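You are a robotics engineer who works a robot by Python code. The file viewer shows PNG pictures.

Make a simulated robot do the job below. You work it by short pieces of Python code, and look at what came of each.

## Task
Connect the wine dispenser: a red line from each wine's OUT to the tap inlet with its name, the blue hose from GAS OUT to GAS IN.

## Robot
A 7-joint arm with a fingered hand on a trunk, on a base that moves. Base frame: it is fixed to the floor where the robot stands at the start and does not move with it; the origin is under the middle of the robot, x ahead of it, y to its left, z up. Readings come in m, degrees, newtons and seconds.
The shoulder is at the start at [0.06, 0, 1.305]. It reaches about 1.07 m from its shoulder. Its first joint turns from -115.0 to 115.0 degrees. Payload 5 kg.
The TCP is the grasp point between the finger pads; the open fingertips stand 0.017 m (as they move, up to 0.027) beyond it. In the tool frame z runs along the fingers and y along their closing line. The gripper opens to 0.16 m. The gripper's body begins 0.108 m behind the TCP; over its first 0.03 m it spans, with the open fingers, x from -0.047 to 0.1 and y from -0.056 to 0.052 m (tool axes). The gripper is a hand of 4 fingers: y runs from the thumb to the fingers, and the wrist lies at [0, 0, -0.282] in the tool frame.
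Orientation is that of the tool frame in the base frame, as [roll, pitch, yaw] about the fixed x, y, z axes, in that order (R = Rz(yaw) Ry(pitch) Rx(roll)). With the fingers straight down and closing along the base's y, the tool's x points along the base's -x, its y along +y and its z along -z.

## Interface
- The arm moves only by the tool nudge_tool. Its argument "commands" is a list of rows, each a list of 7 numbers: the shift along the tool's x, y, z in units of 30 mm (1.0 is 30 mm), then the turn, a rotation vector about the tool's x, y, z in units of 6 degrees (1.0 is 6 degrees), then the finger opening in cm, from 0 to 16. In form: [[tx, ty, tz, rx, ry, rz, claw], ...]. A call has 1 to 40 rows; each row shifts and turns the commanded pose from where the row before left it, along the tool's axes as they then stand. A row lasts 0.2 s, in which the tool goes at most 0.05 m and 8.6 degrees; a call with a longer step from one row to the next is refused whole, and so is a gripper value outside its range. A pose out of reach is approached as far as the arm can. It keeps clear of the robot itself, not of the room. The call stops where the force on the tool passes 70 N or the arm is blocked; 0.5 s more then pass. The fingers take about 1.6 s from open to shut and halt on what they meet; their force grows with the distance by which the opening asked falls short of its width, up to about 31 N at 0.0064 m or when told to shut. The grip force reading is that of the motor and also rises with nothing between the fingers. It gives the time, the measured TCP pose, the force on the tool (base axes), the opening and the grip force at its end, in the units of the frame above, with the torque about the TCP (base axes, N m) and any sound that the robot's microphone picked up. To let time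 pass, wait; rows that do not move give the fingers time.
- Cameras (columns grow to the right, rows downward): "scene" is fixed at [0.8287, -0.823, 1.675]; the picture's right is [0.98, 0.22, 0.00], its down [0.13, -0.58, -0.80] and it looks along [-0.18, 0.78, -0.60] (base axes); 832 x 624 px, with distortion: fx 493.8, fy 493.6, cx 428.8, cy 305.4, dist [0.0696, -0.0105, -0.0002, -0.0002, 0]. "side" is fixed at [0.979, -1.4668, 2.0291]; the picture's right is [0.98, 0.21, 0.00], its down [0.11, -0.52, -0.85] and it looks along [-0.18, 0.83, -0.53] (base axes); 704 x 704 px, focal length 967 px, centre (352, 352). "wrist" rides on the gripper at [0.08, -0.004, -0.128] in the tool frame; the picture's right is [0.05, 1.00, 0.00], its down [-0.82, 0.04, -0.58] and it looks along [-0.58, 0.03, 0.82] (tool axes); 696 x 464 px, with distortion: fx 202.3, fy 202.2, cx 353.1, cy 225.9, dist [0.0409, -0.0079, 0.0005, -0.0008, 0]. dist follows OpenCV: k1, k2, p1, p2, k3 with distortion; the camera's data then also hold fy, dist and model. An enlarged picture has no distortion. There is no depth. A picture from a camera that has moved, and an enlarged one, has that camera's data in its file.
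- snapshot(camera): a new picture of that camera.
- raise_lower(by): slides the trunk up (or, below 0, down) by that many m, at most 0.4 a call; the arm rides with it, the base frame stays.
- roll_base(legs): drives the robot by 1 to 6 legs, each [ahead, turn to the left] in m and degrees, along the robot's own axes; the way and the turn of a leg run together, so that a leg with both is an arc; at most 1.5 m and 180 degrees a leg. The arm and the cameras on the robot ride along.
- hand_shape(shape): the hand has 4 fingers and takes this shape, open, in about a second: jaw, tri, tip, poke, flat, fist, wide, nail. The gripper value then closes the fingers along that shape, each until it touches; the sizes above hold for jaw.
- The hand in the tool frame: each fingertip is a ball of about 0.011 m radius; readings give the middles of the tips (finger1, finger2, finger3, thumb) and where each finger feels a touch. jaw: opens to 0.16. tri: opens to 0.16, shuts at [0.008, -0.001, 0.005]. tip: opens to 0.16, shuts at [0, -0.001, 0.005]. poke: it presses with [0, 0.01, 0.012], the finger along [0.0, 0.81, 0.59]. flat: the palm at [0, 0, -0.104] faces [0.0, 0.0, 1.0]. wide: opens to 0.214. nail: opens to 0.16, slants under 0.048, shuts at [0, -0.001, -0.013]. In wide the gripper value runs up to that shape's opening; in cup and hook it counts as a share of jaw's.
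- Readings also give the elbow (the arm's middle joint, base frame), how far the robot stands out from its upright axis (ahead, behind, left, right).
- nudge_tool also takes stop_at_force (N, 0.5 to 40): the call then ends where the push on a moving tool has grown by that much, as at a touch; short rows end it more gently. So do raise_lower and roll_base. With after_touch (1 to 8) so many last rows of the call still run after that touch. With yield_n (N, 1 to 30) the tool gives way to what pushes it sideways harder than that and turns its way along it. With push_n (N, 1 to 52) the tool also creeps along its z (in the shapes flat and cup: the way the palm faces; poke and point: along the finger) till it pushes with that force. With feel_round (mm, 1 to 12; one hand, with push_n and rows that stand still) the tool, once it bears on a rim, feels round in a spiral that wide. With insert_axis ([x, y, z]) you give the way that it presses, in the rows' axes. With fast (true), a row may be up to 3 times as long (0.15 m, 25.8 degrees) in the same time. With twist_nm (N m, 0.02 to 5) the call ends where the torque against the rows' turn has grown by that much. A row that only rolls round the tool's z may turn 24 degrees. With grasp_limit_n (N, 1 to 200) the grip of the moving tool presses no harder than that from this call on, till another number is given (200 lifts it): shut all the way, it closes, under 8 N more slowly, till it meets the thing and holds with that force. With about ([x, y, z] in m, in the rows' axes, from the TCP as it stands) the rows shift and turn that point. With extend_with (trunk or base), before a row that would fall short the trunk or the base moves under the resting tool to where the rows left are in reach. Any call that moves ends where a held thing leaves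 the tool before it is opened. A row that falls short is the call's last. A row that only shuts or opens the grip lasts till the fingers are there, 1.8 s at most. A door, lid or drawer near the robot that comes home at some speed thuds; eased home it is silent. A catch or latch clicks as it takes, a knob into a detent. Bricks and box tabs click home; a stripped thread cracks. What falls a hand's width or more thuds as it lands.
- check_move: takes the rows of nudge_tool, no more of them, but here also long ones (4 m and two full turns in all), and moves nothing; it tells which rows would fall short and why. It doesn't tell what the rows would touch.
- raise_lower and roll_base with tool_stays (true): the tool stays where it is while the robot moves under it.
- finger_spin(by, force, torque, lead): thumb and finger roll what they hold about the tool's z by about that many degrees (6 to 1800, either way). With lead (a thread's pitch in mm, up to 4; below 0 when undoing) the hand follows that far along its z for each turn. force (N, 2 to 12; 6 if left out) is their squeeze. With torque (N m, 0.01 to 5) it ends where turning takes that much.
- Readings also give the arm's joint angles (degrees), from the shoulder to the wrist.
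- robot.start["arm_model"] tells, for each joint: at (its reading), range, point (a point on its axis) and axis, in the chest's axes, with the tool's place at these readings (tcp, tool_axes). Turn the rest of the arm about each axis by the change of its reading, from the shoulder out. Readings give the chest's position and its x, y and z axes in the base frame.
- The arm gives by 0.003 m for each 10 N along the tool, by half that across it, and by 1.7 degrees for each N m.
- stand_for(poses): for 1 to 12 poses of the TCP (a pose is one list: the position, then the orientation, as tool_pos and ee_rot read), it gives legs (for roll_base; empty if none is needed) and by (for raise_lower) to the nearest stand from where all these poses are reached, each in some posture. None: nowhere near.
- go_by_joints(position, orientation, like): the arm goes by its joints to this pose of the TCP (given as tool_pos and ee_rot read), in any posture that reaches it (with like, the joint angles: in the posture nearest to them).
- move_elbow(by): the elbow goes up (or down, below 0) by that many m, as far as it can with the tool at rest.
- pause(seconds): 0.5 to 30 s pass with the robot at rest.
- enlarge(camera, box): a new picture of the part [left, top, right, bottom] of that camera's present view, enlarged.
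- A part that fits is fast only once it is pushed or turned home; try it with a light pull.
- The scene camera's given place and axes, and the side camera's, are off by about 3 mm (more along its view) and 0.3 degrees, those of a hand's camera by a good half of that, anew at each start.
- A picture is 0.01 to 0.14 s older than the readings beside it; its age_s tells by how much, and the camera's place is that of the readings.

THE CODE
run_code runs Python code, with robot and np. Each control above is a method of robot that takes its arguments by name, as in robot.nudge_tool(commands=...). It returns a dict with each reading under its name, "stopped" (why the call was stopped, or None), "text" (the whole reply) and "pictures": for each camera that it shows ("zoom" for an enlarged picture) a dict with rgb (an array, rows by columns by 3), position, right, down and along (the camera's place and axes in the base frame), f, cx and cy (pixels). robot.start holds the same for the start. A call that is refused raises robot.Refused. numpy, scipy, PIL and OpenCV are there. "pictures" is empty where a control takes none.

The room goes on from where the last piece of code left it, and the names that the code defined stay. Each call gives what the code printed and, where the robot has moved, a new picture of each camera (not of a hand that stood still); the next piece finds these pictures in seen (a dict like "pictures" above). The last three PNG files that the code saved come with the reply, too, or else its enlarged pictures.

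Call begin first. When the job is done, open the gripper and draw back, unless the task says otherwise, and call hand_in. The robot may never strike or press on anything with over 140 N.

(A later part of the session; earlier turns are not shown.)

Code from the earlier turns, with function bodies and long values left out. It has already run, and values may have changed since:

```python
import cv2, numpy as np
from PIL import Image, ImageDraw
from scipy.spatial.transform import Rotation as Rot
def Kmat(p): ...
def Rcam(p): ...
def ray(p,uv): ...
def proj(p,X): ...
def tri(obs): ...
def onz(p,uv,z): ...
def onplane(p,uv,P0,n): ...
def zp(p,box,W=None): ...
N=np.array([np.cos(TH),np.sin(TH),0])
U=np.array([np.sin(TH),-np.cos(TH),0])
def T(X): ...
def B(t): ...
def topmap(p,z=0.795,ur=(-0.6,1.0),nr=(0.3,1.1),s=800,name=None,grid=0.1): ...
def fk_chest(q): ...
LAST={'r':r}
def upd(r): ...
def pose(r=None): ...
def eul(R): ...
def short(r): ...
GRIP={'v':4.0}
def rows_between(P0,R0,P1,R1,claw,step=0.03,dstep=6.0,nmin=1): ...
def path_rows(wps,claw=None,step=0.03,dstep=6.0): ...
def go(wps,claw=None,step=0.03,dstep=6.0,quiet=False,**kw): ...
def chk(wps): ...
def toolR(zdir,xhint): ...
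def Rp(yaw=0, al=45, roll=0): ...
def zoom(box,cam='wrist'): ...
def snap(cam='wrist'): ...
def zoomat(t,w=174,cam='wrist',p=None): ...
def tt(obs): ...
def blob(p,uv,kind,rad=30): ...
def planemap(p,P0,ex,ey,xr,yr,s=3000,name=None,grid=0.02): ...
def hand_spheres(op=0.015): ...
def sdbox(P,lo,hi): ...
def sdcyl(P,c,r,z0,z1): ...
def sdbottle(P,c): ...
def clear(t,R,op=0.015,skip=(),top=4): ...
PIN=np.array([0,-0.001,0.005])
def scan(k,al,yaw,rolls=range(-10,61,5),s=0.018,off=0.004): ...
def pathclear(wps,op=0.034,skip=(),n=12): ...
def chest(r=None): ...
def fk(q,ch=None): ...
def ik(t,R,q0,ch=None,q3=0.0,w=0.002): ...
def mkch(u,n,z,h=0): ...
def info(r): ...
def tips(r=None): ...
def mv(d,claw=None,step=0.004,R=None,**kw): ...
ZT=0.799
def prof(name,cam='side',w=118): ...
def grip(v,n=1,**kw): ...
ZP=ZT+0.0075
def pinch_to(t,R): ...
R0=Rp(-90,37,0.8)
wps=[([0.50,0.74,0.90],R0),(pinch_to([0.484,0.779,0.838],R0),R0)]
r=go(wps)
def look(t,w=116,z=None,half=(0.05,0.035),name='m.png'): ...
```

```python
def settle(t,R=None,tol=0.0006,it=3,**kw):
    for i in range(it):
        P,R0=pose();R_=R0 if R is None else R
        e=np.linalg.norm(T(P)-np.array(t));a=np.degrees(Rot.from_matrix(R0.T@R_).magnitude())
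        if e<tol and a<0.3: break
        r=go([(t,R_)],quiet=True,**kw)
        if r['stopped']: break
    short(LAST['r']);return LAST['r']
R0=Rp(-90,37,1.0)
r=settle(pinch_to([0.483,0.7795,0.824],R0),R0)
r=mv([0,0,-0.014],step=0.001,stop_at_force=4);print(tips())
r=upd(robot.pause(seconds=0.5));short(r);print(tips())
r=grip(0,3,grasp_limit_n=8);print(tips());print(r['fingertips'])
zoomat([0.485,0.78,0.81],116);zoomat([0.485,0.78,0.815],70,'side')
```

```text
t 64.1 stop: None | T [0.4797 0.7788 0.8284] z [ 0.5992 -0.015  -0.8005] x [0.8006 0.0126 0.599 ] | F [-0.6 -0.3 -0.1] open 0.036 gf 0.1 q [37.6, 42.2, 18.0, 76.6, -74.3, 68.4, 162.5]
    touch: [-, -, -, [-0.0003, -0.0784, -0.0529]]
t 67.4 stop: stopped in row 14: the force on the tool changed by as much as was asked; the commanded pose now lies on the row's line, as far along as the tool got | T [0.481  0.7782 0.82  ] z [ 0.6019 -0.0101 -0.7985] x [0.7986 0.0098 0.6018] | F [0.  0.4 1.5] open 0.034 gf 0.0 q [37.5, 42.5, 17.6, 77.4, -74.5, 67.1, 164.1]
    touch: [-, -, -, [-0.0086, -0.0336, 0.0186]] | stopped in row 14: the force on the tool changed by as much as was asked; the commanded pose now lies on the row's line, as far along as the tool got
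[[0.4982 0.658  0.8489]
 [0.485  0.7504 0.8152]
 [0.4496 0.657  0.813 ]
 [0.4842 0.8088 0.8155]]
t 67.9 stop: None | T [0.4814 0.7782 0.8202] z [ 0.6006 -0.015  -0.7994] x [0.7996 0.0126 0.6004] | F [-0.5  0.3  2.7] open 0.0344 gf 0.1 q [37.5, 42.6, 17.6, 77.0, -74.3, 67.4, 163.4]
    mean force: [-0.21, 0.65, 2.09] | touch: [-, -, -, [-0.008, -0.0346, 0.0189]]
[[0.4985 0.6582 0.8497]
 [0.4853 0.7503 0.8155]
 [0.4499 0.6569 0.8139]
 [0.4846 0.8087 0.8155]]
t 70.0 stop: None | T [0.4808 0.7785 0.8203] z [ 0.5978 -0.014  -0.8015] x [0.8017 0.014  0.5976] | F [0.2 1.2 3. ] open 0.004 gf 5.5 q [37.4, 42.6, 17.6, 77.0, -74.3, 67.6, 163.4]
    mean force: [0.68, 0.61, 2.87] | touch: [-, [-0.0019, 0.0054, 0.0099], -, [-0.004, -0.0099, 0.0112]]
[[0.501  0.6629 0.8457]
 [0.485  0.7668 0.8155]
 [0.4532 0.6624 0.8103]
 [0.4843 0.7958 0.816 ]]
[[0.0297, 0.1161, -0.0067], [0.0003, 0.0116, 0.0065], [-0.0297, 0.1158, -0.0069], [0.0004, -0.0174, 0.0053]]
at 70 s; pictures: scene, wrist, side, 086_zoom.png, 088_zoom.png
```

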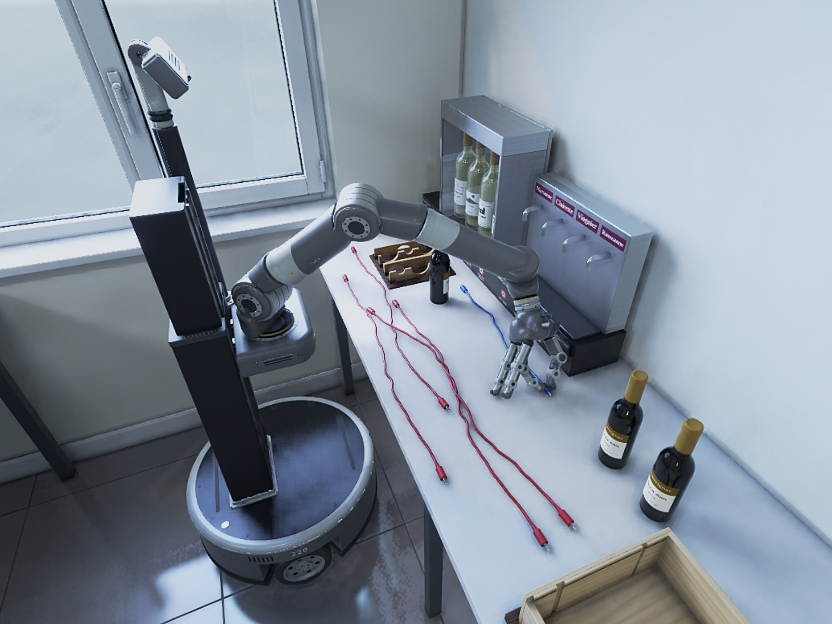

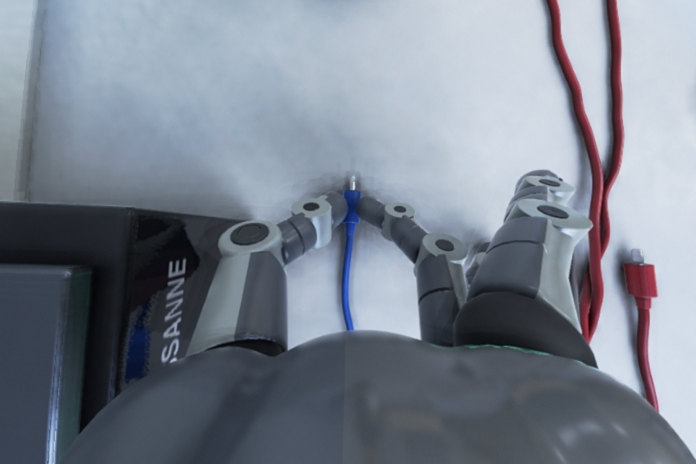

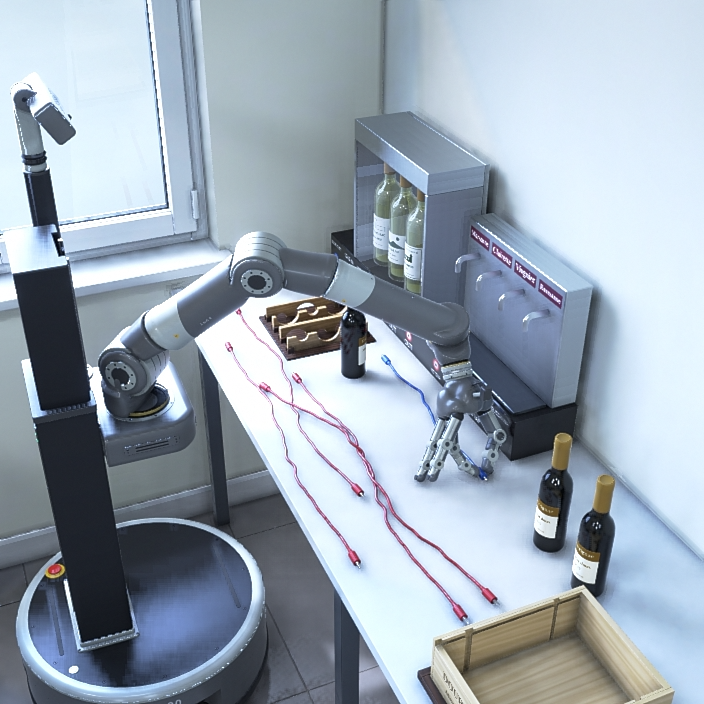

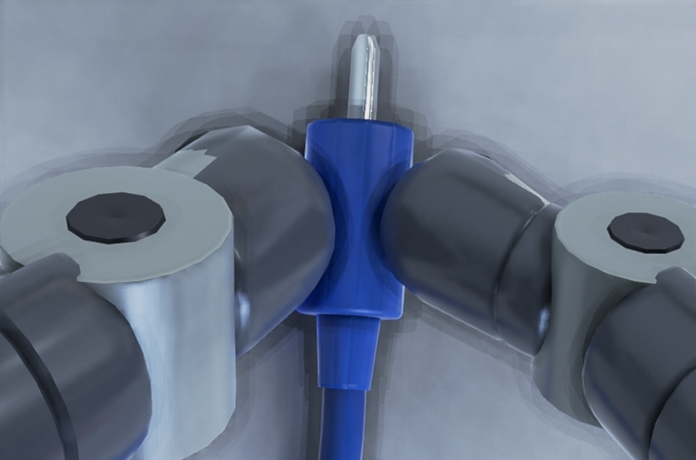

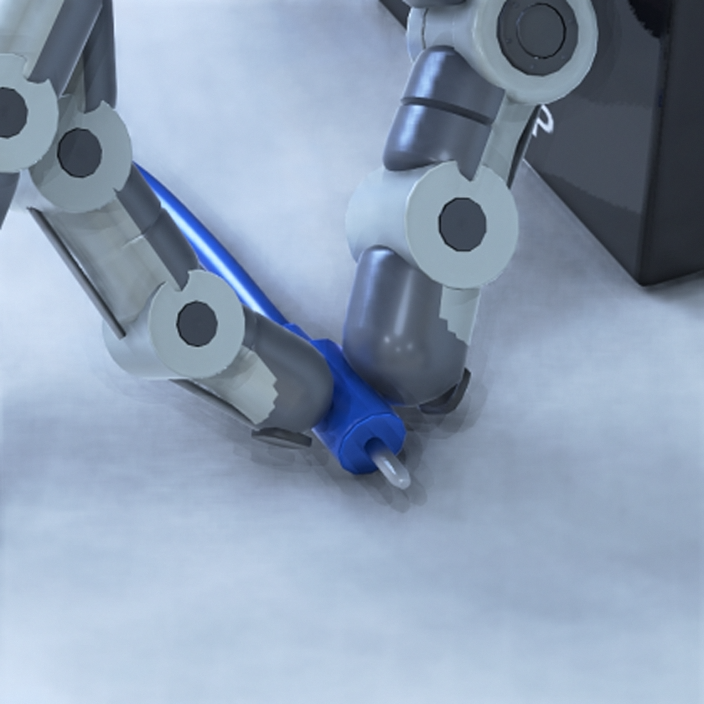

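```python
r=mv([0,-0.002,0.008],step=0.002);print(r['fingertips'])
r=mv([0,-0.02,0.015],step=0.004);print(r['fingertips'])
r=upd(robot.pause(seconds=2));short(r);print(r['fingertips'])
P,R=pose()
zoomat(T(P)+[0.005,0,-0.01],116);zoomat(T(P)+[0.005,0,-0.005],70,'side')
```

```text
t 71.8 stop: stopped in row 5: the held thing left the tool; the commanded pose is now the measured one | T [0.4808 0.7762 0.8278] z [ 0.5992 -0.0175 -0.8004] x [0.8006 0.014  0.599 ] | F [ 0.4  0.3 -0.1] open 0.0001 gf 5.2 q [37.6, 41.9, 17.5, 77.0, -73.9, 68.0, 162.5]
    stopped in row 5: the held thing left the tool; the commanded pose is now the measured one
[[0.0298, 0.1009, 0.0015], [0.0003, 0.0057, 0.0053], [-0.0303, 0.1019, 0.0009], [0.0003, -0.0127, 0.0039]]
t 73.7 stop: None | T [0.4808 0.7553 0.8431] z [ 0.5992 -0.0175 -0.8004] x [0.8006 0.014  0.599 ] | F [0.4 0.7 0.5] open 0.0 gf 7.8 q [39.0, 38.4, 17.6, 80.7, -72.8, 67.0, 162.2]
[[0.03, 0.0946, 0.0041], [0.0001, 0.0061, 0.0055], [-0.0305, 0.0943, 0.0041], [-0.0005, -0.0118, 0.0044]]
t 75.7 stop: None | T [0.4808 0.7553 0.8431] z [ 0.5992 -0.0175 -0.8004] x [0.8006 0.014  0.599 ] | F [0.3 0.2 0.4] open 0.0 gf 8.1 q [39.0, 38.4, 17.6, 80.7, -72.8, 67.1, 162.2]
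    mean force: [0.13, -0.03, -0.26]
[[0.03, 0.0946, 0.0041], [0.0001, 0.0061, 0.0055], [-0.0305, 0.0943, 0.0041], [-0.0005, -0.0118, 0.0044]]
at 76 s; pictures: scene, wrist, side, 094_zoom.png, 096_zoom.png
```

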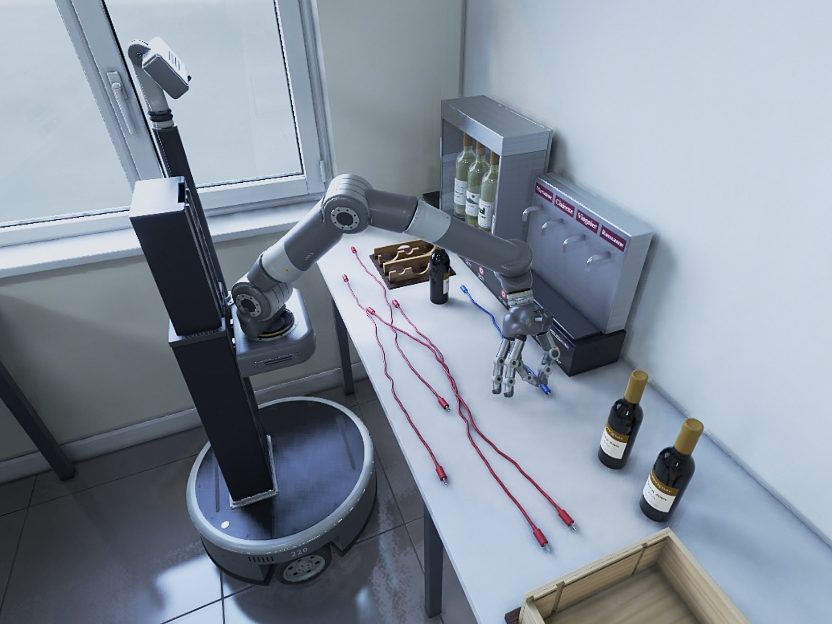

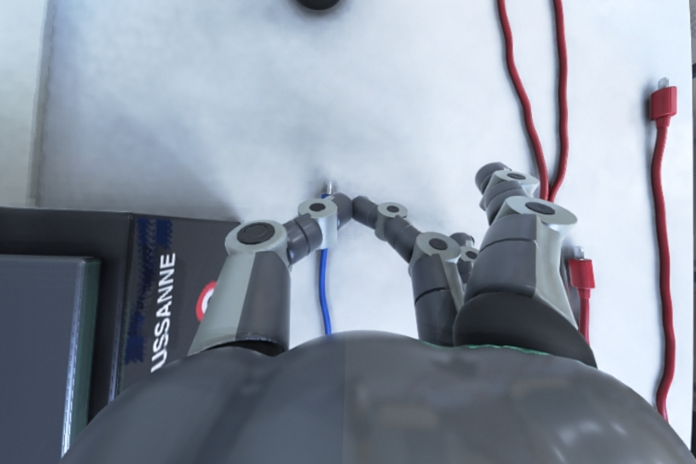

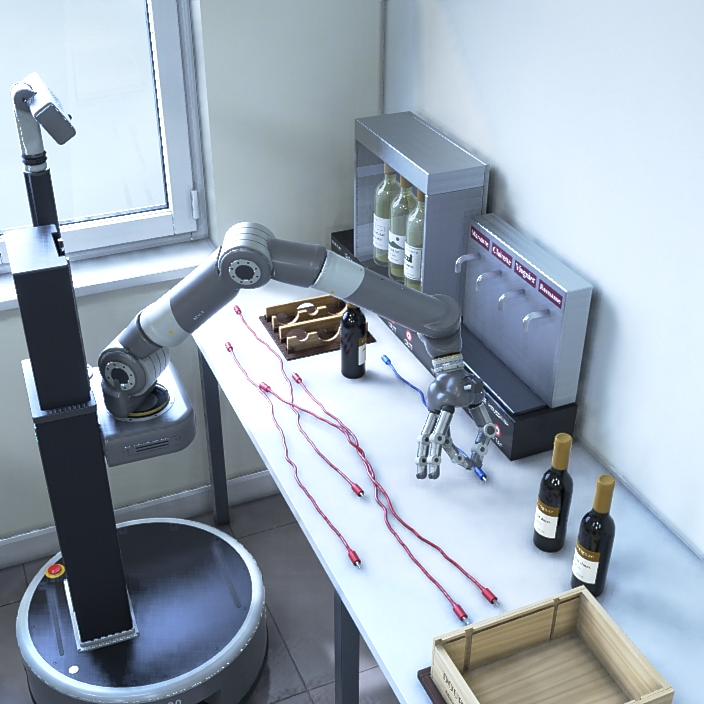

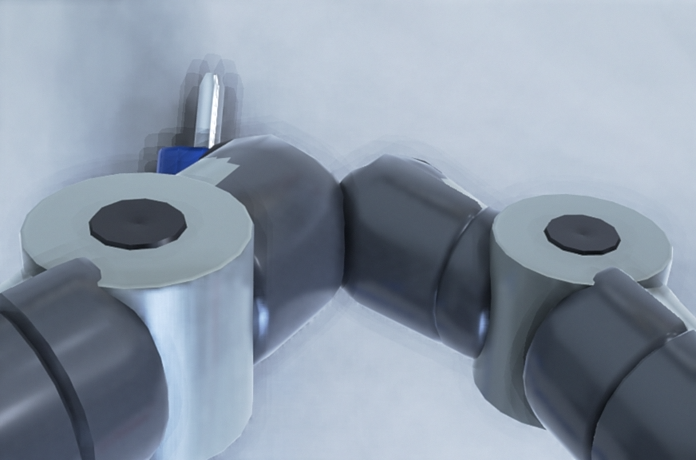

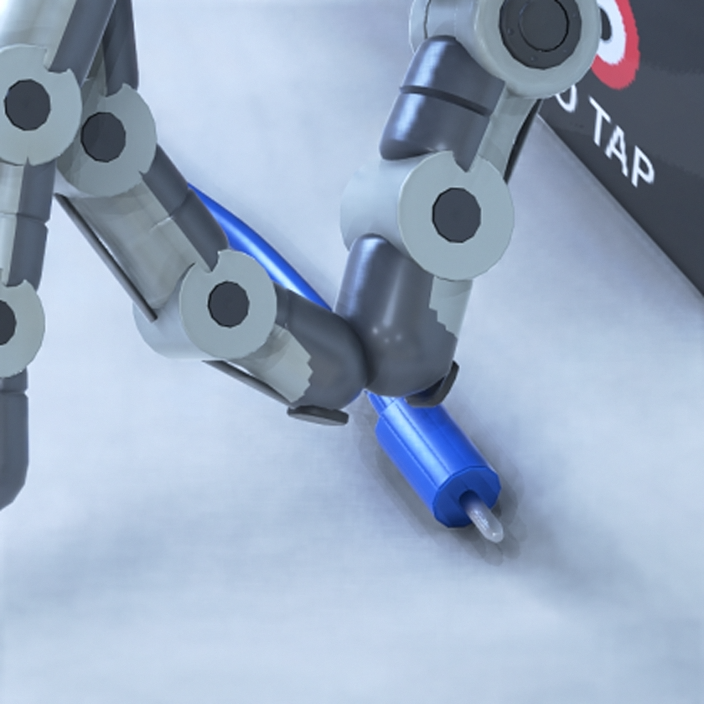

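```python
r=grip(3.2)
R0=Rp(-90,37,1.5)
r=go([(pinch_to([0.483,0.772,0.84],R0),R0)],step=0.01)
pb=look([0.49,0.78],140)
```

```text
t 76.8 stop: None | T [0.4808 0.7553 0.8431] z [ 0.5992 -0.0175 -0.8004] x [0.8006 0.014  0.599 ] | F [-0.3  0.8  0.6] open 0.031 gf 0.1 q [38.9, 38.4, 17.6, 80.7, -72.8, 67.1, 162.2]
    mean force: [-0.33, 0.0, -0.03]
t 77.7 stop: None | T [0.479  0.7705 0.8444] z [ 0.5978 -0.0168 -0.8015] x [0.8017 0.0126 0.5976] | F [-0.  -0.2 -0.5] open 0.0317 gf 0.1 q [37.6, 40.1, 17.2, 77.5, -72.8, 68.7, 161.0]
at 78 s; pictures: scene, wrist, side, m.png
```

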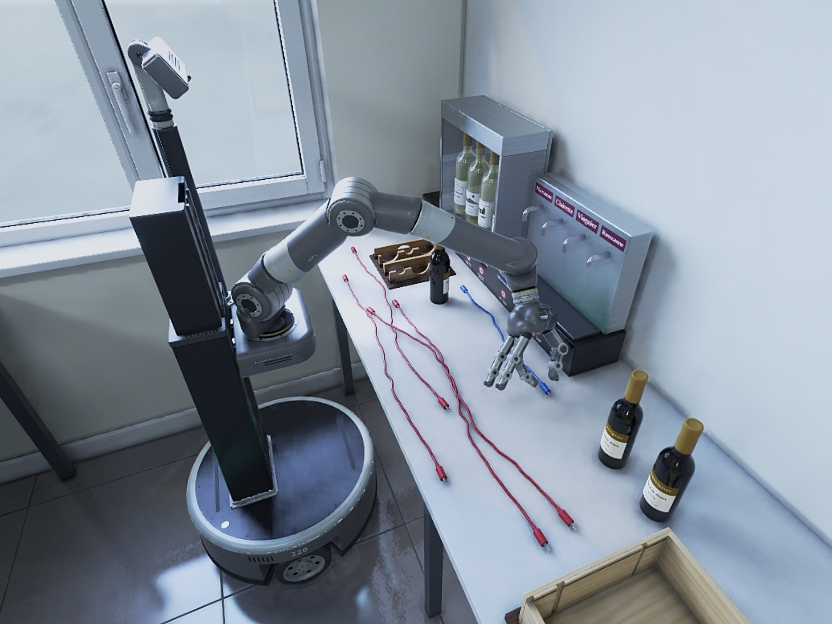

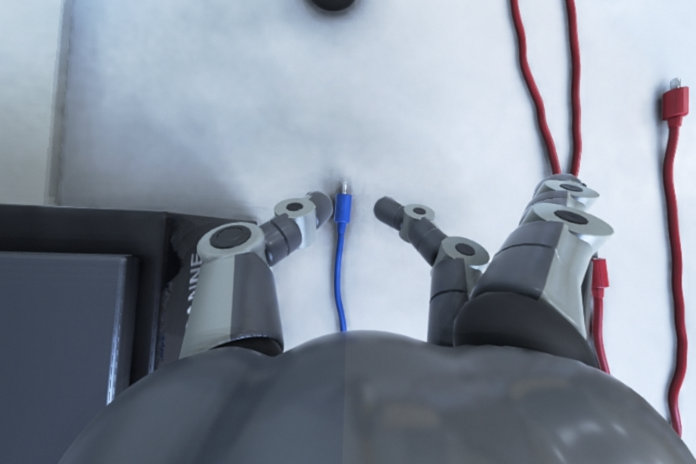

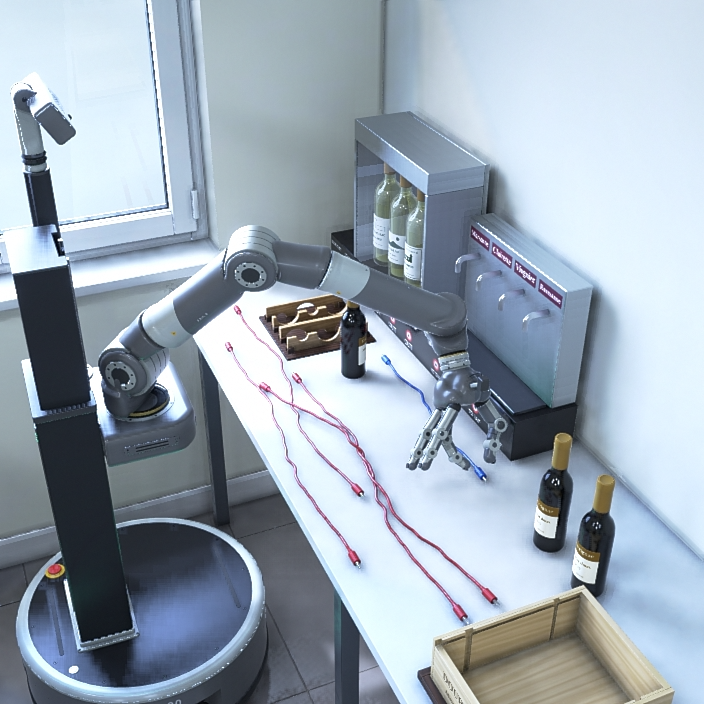

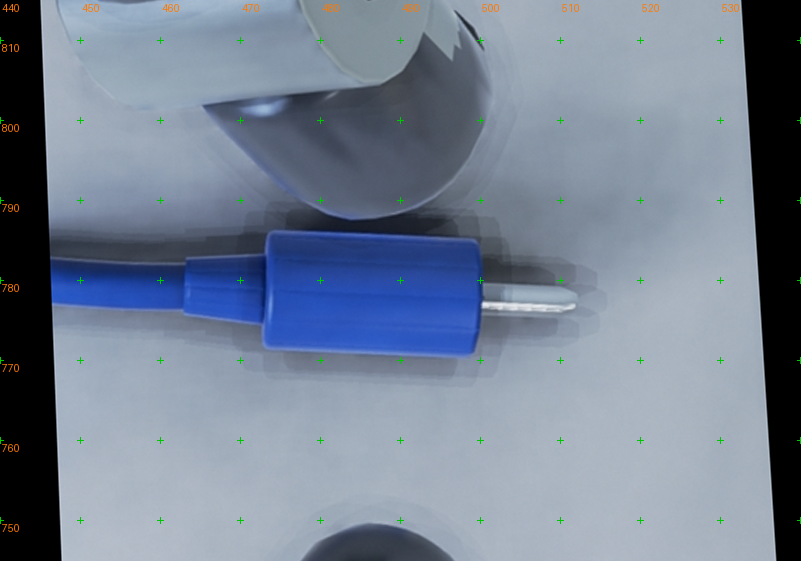

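```python
r=go([([0.478,0.7725,0.8225],R0)],step=0.005);r=settle([0.478,0.7725,0.822],R0)
r=grip(1.5)
r=mv([0.0,-0.03,0],step=0.004)
r=grip(3.0)
r=mv([0,-0.01,0.08],step=0.02)
r=upd(robot.hand_shape(shape='nail'));r=grip(3.0,2)
BALL=np.array([0,-0.0015,-0.013])
R1=Rp(-92,40,5)
r=go([(np.array([0.475,0.75,0.85])-T(R1@BALL),R1)],step=0.02);print(tips())
pb=look([0.49,0.75],140)
```

```text
t 78.9 stop: None | T [0.4784 0.7728 0.8206] z [ 0.6049 -0.0194 -0.7961] x [0.7963 0.0181 0.6046] | F [-0.8  0.8 -0.1] open 0.0317 gf 0.1 q [36.7, 41.8, 16.3, 78.2, -73.8, 67.0, 163.8]
t 80.6 stop: None | T [0.4786 0.7721 0.8221] z [ 0.5993 -0.0161 -0.8004] x [0.8005 0.0182 0.599 ] | F [ 0.2  0.4 -0.3] open 0.0317 gf 0.0 q [37.0, 41.6, 16.5, 78.4, -73.2, 66.5, 163.4]
t 81.9 stop: None | T [0.4783 0.7724 0.8221] z [ 0.5993 -0.0178 -0.8003] x [0.8005 0.0182 0.599 ] | F [-0.2  0.1  0. ] open 0.0139 gf 0.1 q [36.9, 41.6, 16.4, 78.4, -73.4, 66.6, 163.6]
    mean force: [-0.01, 0.05, 0.08]
t 83.9 stop: None | T [0.48   0.7435 0.8223] z [ 0.5993 -0.0178 -0.8003] x [0.8005 0.0182 0.599 ] | F [-0.1 -0.1 -0.4] open 0.0138 gf 0.1 q [39.8, 38.1, 17.6, 84.7, -74.0, 63.8, 166.1]
t 84.7 stop: None | T [0.4798 0.7437 0.8223] z [ 0.6007 -0.0178 -0.7993] x [0.7995 0.0181 0.6004] | F [-0.2 -0.2 -0.5] open 0.0281 gf 0.1 q [39.7, 38.1, 17.6, 84.6, -74.0, 63.9, 166.1]
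    mean force: [0.19, -0.2, -0.17]
t 86.1 stop: None | T [0.4781 0.7338 0.8998] z [ 0.6007 -0.0178 -0.7993] x [0.7995 0.0181 0.6004] | F [-0.6 -0.2 -0.8] open 0.0282 gf 0.1 q [40.2, 32.1, 17.5, 82.2, -69.7, 69.5, 156.1]
t 89.8 stop: None | T [0.4796 0.7342 0.9013] z [ 0.6007 -0.0178 -0.7993] x [0.7995 0.0181 0.6004] | F [-1.2  0.2 -0.1] open 0.0311 gf 0.0 q [40.2, 32.1, 17.5, 82.1, -69.8, 69.6, 156.0]
    mean force: [0.02, 0.07, 0.02]
t 91.1 stop: None | T [0.4829 0.7466 0.8394] z [ 0.6438 -0.0879 -0.7602] x [0.7644 0.028  0.6441] | F [-0.  -0.6 -0.4] open 0.0316 gf 0.1 q [35.5, 39.6, 14.6, 80.3, -76.8, 71.2, 163.3]
[[0.4917 0.624  0.8811]
 [0.4742 0.7221 0.8506]
 [0.4456 0.6231 0.8423]
 [0.4746 0.7754 0.8469]]
at 91 s; pictures: scene, wrist, side, m.png
```

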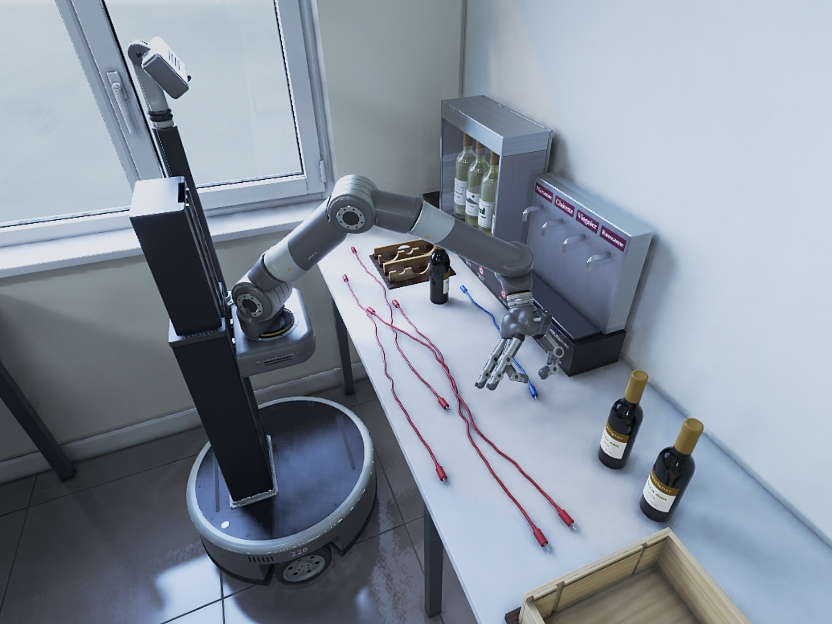

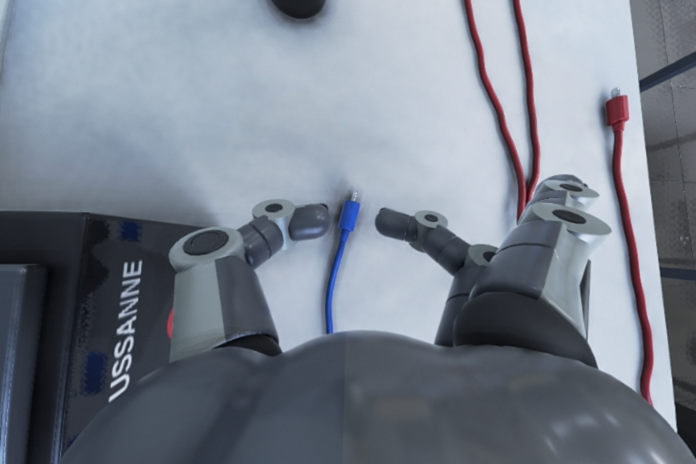

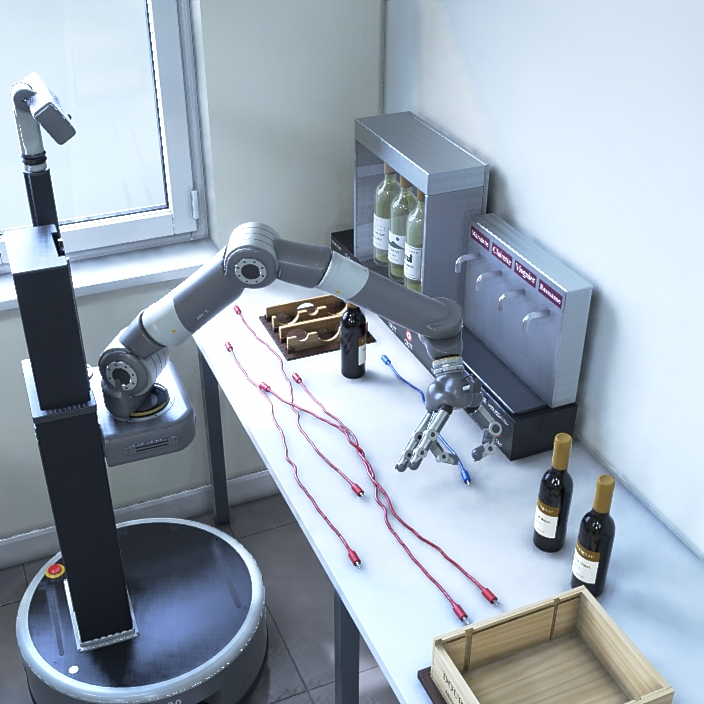

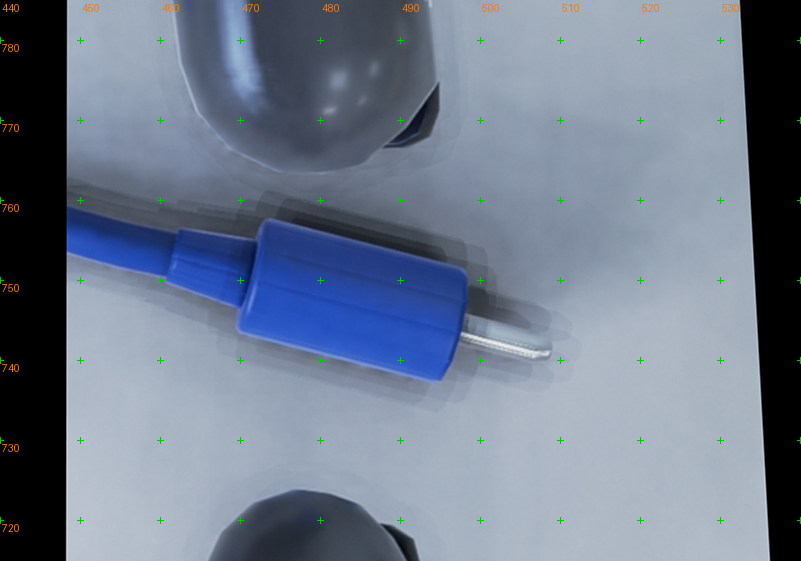

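```python
def hd(yaw): a=np.radians(yaw);return np.array([-np.sin(a),np.cos(a),0])
def pick_pose(front,yaw,al=40,roll=4.5,s=0.024,z=0.83):
    R=Rp(yaw,al,roll);t=np.array([front[0],front[1],z])-hd(yaw)*s
    return t-T(R@BALL),R
def pick(front,yaw,al=40,roll=4.5,s=0.024,lim=8,f=3):
    t,R=pick_pose(front,yaw,al,roll,s,0.835)
    r=go([(t,R)],step=0.01,dstep=4,quiet=True);r=settle(t,R)
    t,R=pick_pose(front,yaw,al,roll,s,0.822)
    r=go([(t,R)],step=0.004,quiet=True,stop_at_force=3)
    if r['stopped']: print('EARLY');return r
    t,R=pick_pose(front,yaw,al,roll,s,0.809)
    r=go([(t,R)],step=0.001,stop_at_force=f);print(tips())
    r=grip(0,3,grasp_limit_n=lim);print(tips());print(r['fingertips'])
    return r
r=pick([0.4968,0.7443],-104,lim=5)
P,R=pose()
zoomat(T(P),116);zoomat(T(P)+[0.0,0,0.005],70,'side')
```

```text
t 93.7 stop: None | T [0.4816 0.7443 0.8261] z [ 0.6106 -0.2108 -0.7634] x [ 0.755  -0.1359  0.6414] | F [-0.5 -0.2  0.5] open 0.0316 gf 0.2 q [32.0, 45.2, 11.1, 72.0, -75.8, 81.1, 166.0]
t 97.3 stop: stopped in row 8: the force on the tool changed by as much as was asked; the commanded pose now lies on the row's line, as far along as the tool got | T [0.4826 0.7476 0.8055] z [ 0.6043 -0.217  -0.7667] x [ 0.7608 -0.1287  0.6361] | F [ 0.  -0.3  1.1] open 0.0305 gf 0.1 q [32.4, 47.3, 12.1, 71.2, -76.8, 81.1, 166.6]
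    touch: [-, -, [-0.037, 0.1249, -0.0089], [-0.0079, -0.0288, -0.0015]] | stopped in row 8: the force on the tool changed by as much as was asked; the commanded pose now lies on the row's line, as far along as the tool got
[[0.4666 0.6258 0.8473]
 [0.4692 0.7254 0.8169]
 [0.4202 0.6327 0.8097]
 [0.4808 0.777  0.8138]]
t 99.3 stop: None | T [0.4807 0.7475 0.8068] z [ 0.6004 -0.221  -0.7686] x [ 0.7628 -0.1304  0.6334] | F [-1.  -1.5  3.9] open 0.007 gf 5.4 q [32.4, 47.2, 12.1, 71.2, -76.7, 81.5, 166.3]
    mean force: [-0.51, -0.02, 2.26] | touch: [-, [-0.0021, 0.0037, -0.0066], [-0.0357, 0.1219, -0.0065], [-0.0014, -0.01, -0.0063]]
[[0.476  0.6401 0.8368]
 [0.4704 0.7386 0.8176]
 [0.4206 0.6358 0.8089]
 [0.4768 0.769  0.8159]]
[[0.0294, 0.1077, -0.0021], [0.0001, 0.0121, -0.0125], [-0.03, 0.1226, -0.013], [0.0, -0.019, -0.0141]]
at 99 s; pictures: scene, wrist, side, 125_zoom.png, 127_zoom.png
```

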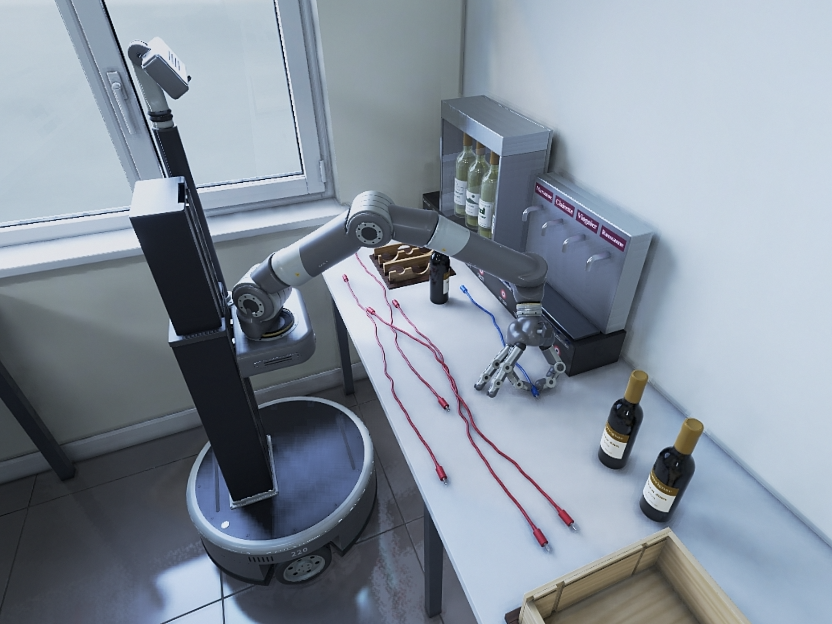

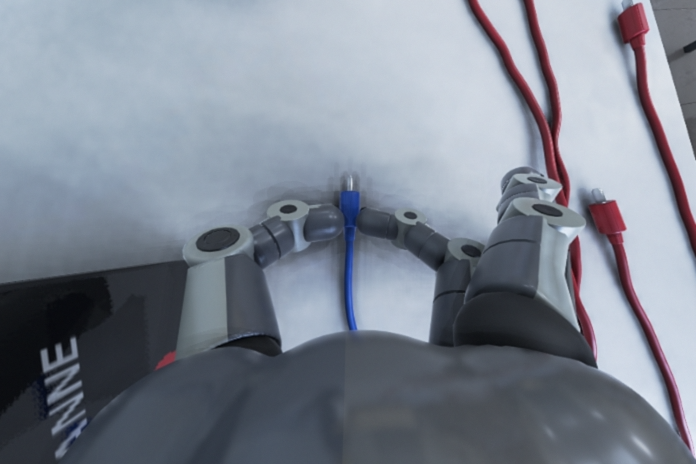

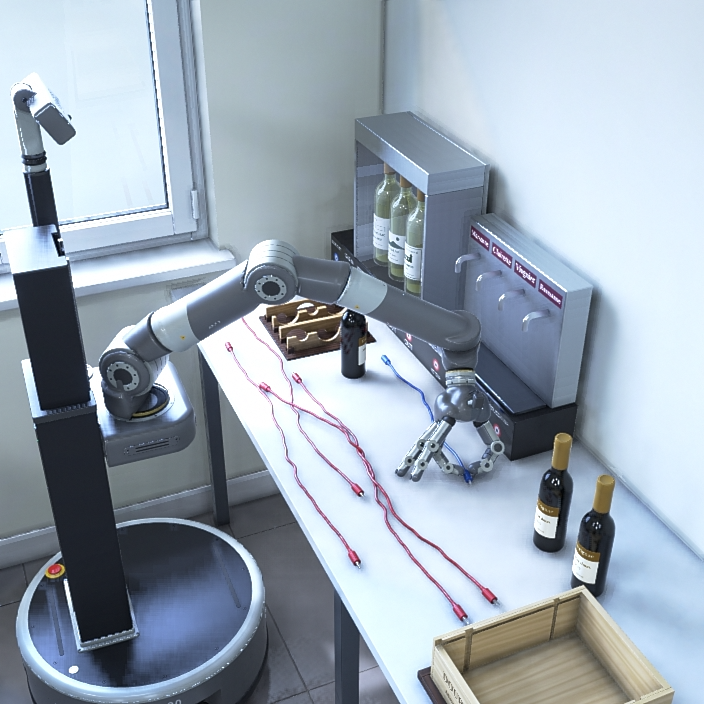

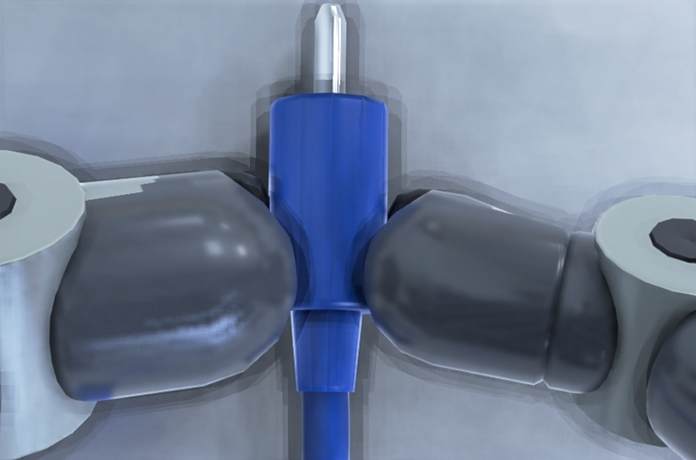

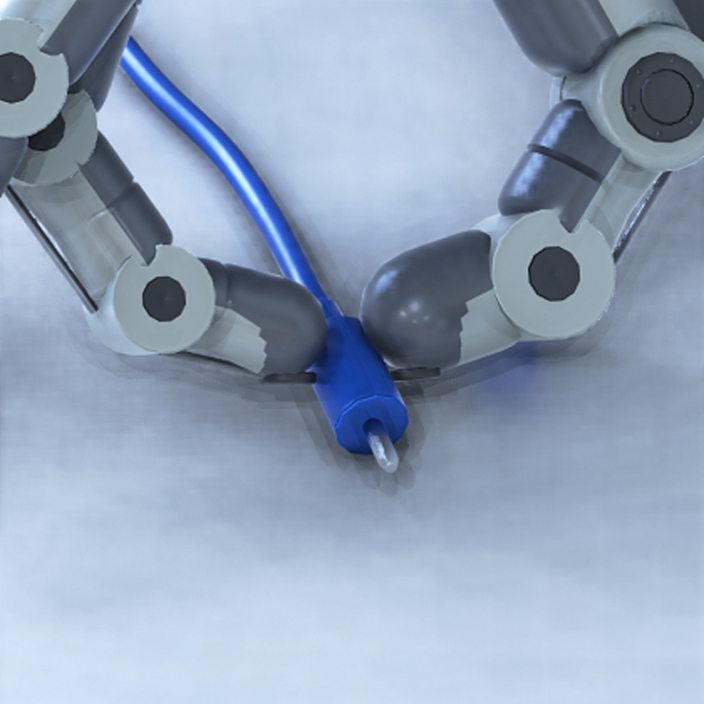

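```python
r=mv([0,0,0.008],step=0.002);print(r['fingertips'])
if not r['stopped']:
    r=mv([0,-0.01,0.03],step=0.006);print(r['fingertips'])
r=upd(robot.pause(seconds=2));short(r);print(r['fingertips'])
P,R=pose()
zoomat(T(P),116);zoomat(T(P)+[0.0,0,0.005],70,'side')
```

```text
t 100.6 stop: None | T [0.4807 0.7465 0.8133] z [ 0.6018 -0.2206 -0.7676] x [ 0.7615 -0.1315  0.6347] | F [-0.7 -0.8  1.4] open 0.007 gf 5.4 q [32.3, 46.7, 12.0, 71.1, -76.5, 81.7, 165.8]
    touch: [-, [-0.0026, 0.0044, -0.0063], [-0.0366, 0.113, 0.0001], [-0.0013, -0.01, -0.0057]]
[[0.0301, 0.0994, 0.0016], [0.0001, 0.0121, -0.0125], [-0.0294, 0.1139, -0.0075], [0.0, -0.019, -0.0141]]
t 102.2 stop: None | T [0.4816 0.7379 0.8432] z [ 0.6079 -0.2116 -0.7653] x [ 0.7577 -0.1336  0.6388] | F [-0.4 -0.8  0. ] open 0.007 gf 3.4 q [32.8, 43.1, 11.7, 72.9, -75.6, 82.1, 164.2]
    touch: [-, [-0.0003, 0.0038, -0.0063], -, [-0.0022, -0.0092, -0.0066]]
[[0.0305, 0.1098, -0.0031], [0.0001, 0.0121, -0.0125], [-0.0303, 0.1107, -0.0035], [0.0, -0.019, -0.0141]]
t 104.2 stop: None | T [0.4815 0.7381 0.8431] z [ 0.6079 -0.2116 -0.7653] x [ 0.7577 -0.1336  0.6388] | F [ 0.2 -0.6 -0.1] open 0.0074 gf 3.2 q [32.8, 43.1, 11.7, 72.9, -75.6, 82.1, 164.2]
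    mean force: [-0.06, -0.12, -0.33] | touch: [-, [-0.0021, 0.0039, -0.0068], -, [-0.0027, -0.0092, -0.0068]]
[[0.0305, 0.1098, -0.0031], [0.0001, 0.0121, -0.0125], [-0.0303, 0.1107, -0.0035], [0.0, -0.019, -0.0141]]
at 104 s; pictures: scene, wrist, side, 133_zoom.png, 135_zoom.png
```

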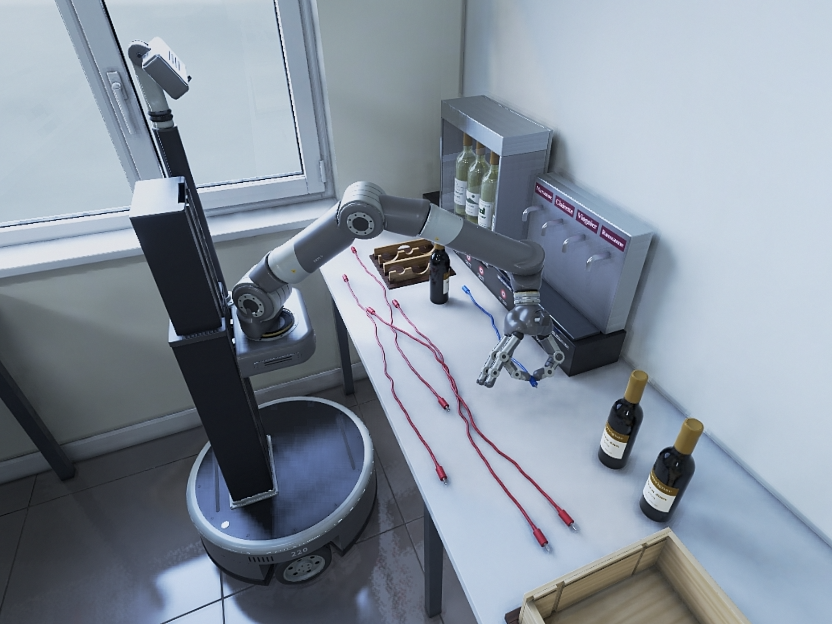

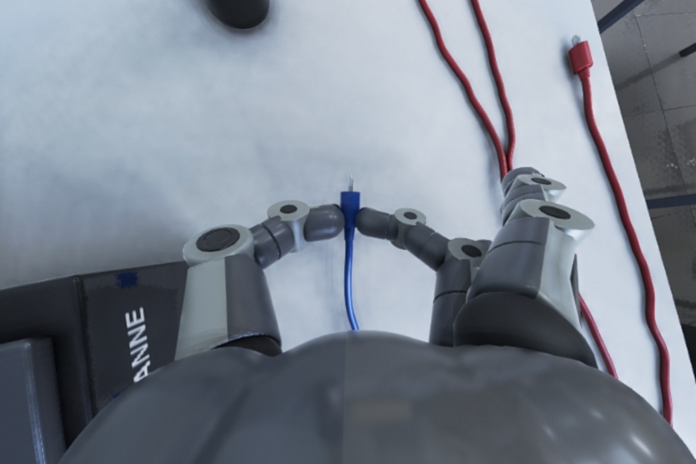

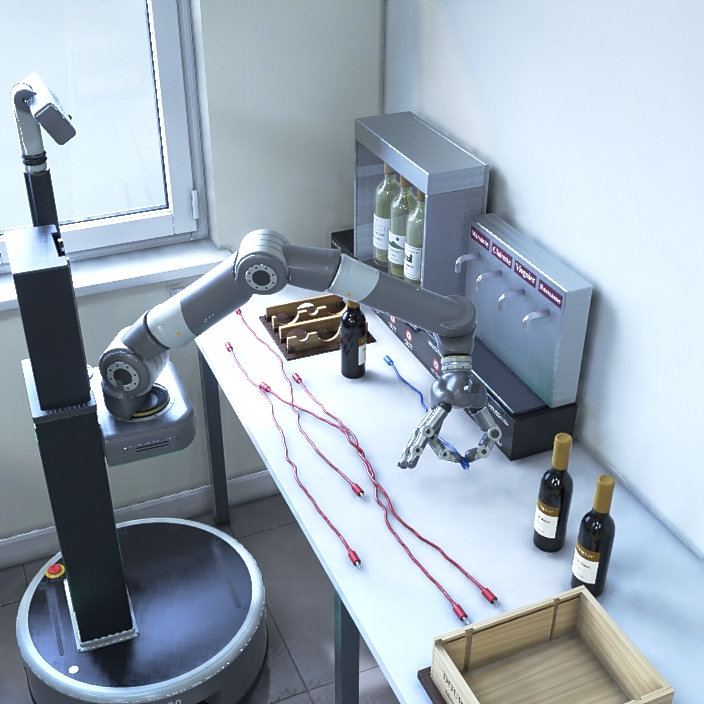

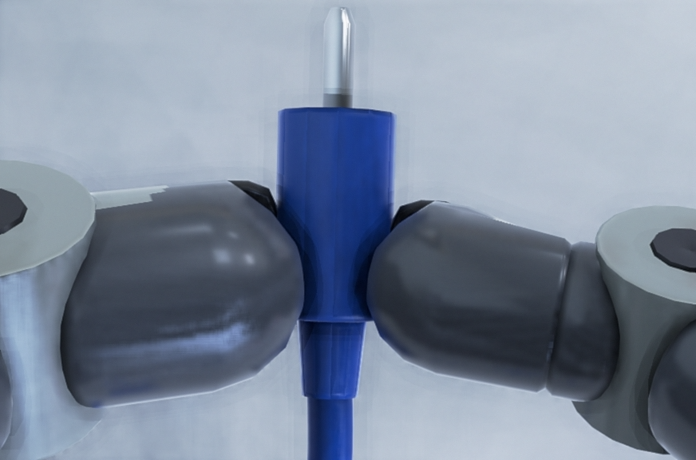

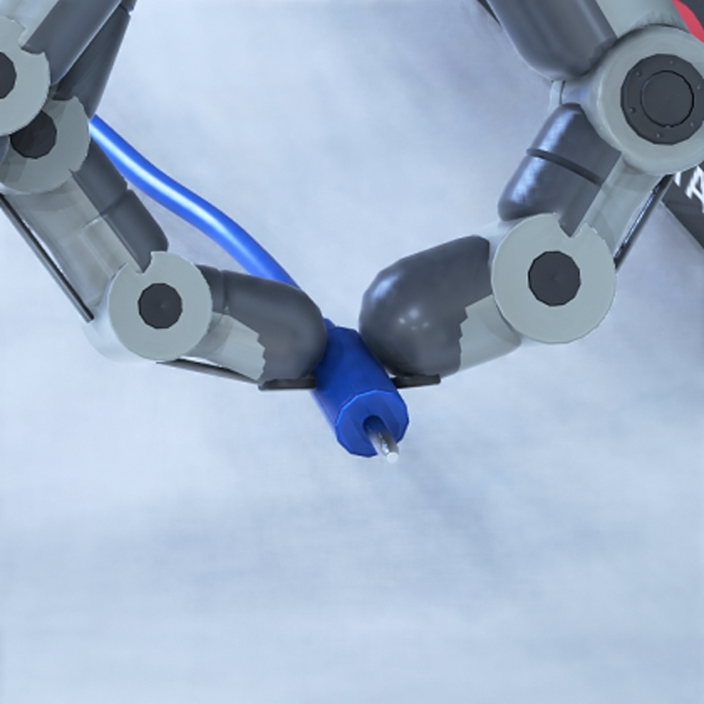

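```python
def tile(ims,name,cols=2):
    ims=[Image.fromarray(i['rgb']) if isinstance(i,dict) else i for i in ims]
    w=max(i.width for i in ims);h=max(i.height for i in ims);rows=(len(ims)+cols-1)//cols
    I=Image.new('RGB',(w*cols,h*rows))
    for k,i in enumerate(ims): I.paste(i,((k%cols)*w,(k//cols)*h))
    I.save(name)
def crop(p,t,w=300,h=300):
    c=proj(p,B(t));return Image.fromarray(p['rgb']).crop((int(c[0]-w/2),int(c[1]-h/2),int(c[0]+w/2),int(c[1]+h/2)))
ims=[]
for v,lim in ((0,12),(0,30),(0.3,30),(0.0,200)):
    r=grip(v,4,grasp_limit_n=lim);print(r['fingertips'])
    P,R=pose()
    ims+= [crop(zoomat(T(P),116),T(P),360,460),crop(zoomat(T(P),70,'side'),T(P),360,460)]
tile(ims,'t.png',4)
```

```text
t 105.1 stop: None | T [0.4815 0.7381 0.843 ] z [ 0.6079 -0.2116 -0.7653] x [ 0.7577 -0.1336  0.6388] | F [ 0.1  0.9 -0.8] open 0.0056 gf 5.5 q [32.8, 43.1, 11.7, 72.9, -75.6, 82.1, 164.2]
    mean force: [-0.13, -0.07, -0.47] | touch: [-, [-0.0013, 0.004, -0.005], -, [-0.0009, -0.0094, -0.0043]]
[[0.0298, 0.1002, 0.0017], [0.0001, 0.0121, -0.0125], [-0.0302, 0.0988, 0.0017], [0.0003, -0.0178, -0.0135]]
t 106.0 stop: None | T [0.4815 0.7381 0.8431] z [ 0.6079 -0.2116 -0.7653] x [ 0.7577 -0.1336  0.6388] | F [0.2 0.2 0.8] open 0.0045 gf 13.4 q [32.8, 43.1, 11.7, 72.9, -75.6, 82.1, 164.2]
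    mean force: [-0.16, 0.11, -0.2] | touch: [-, [-0.001, 0.0045, -0.0032], -, [-0.0008, -0.0094, -0.0036]]
[[0.0294, 0.0947, 0.0045], [0.0001, 0.0121, -0.0125], [-0.0299, 0.0946, 0.0042], [0.0, -0.0179, -0.0135]]
t 107.0 stop: None | T [0.4815 0.7381 0.843 ] z [ 0.6079 -0.2116 -0.7653] x [ 0.7577 -0.1336  0.6388] | F [ 0.4 -0.1 -0.6] open 0.0045 gf 14.0 q [32.8, 43.1, 11.7, 72.9, -75.6, 82.1, 164.2]
    mean force: [-0.05, -0.06, -0.05] | touch: [-, [-0.001, 0.0053, -0.003], -, [0.0005, -0.0105, -0.0037]]
[[0.0294, 0.0947, 0.0045], [0.0001, 0.0121, -0.0125], [-0.0299, 0.0946, 0.0042], [0.0, -0.0179, -0.0135]]
t 108.0 stop: None | T [0.4815 0.7381 0.8431] z [ 0.6079 -0.2116 -0.7653] x [ 0.7577 -0.1336  0.6388] | F [ 0.2  0.5 -0.7] open 0.0045 gf 13.6 q [32.8, 43.1, 11.7, 72.9, -75.6, 82.1, 164.2]
    mean force: [0.2, 0.21, -0.02] | touch: [-, [-0.0008, 0.0053, -0.0034], -, [0.0001, -0.0106, -0.0026]]
[[0.0294, 0.0947, 0.0045], [0.0001, 0.0121, -0.0125], [-0.0299, 0.0946, 0.0042], [0.0, -0.0179, -0.0135]]
at 108 s; pictures: scene, wrist, side, t.png
```

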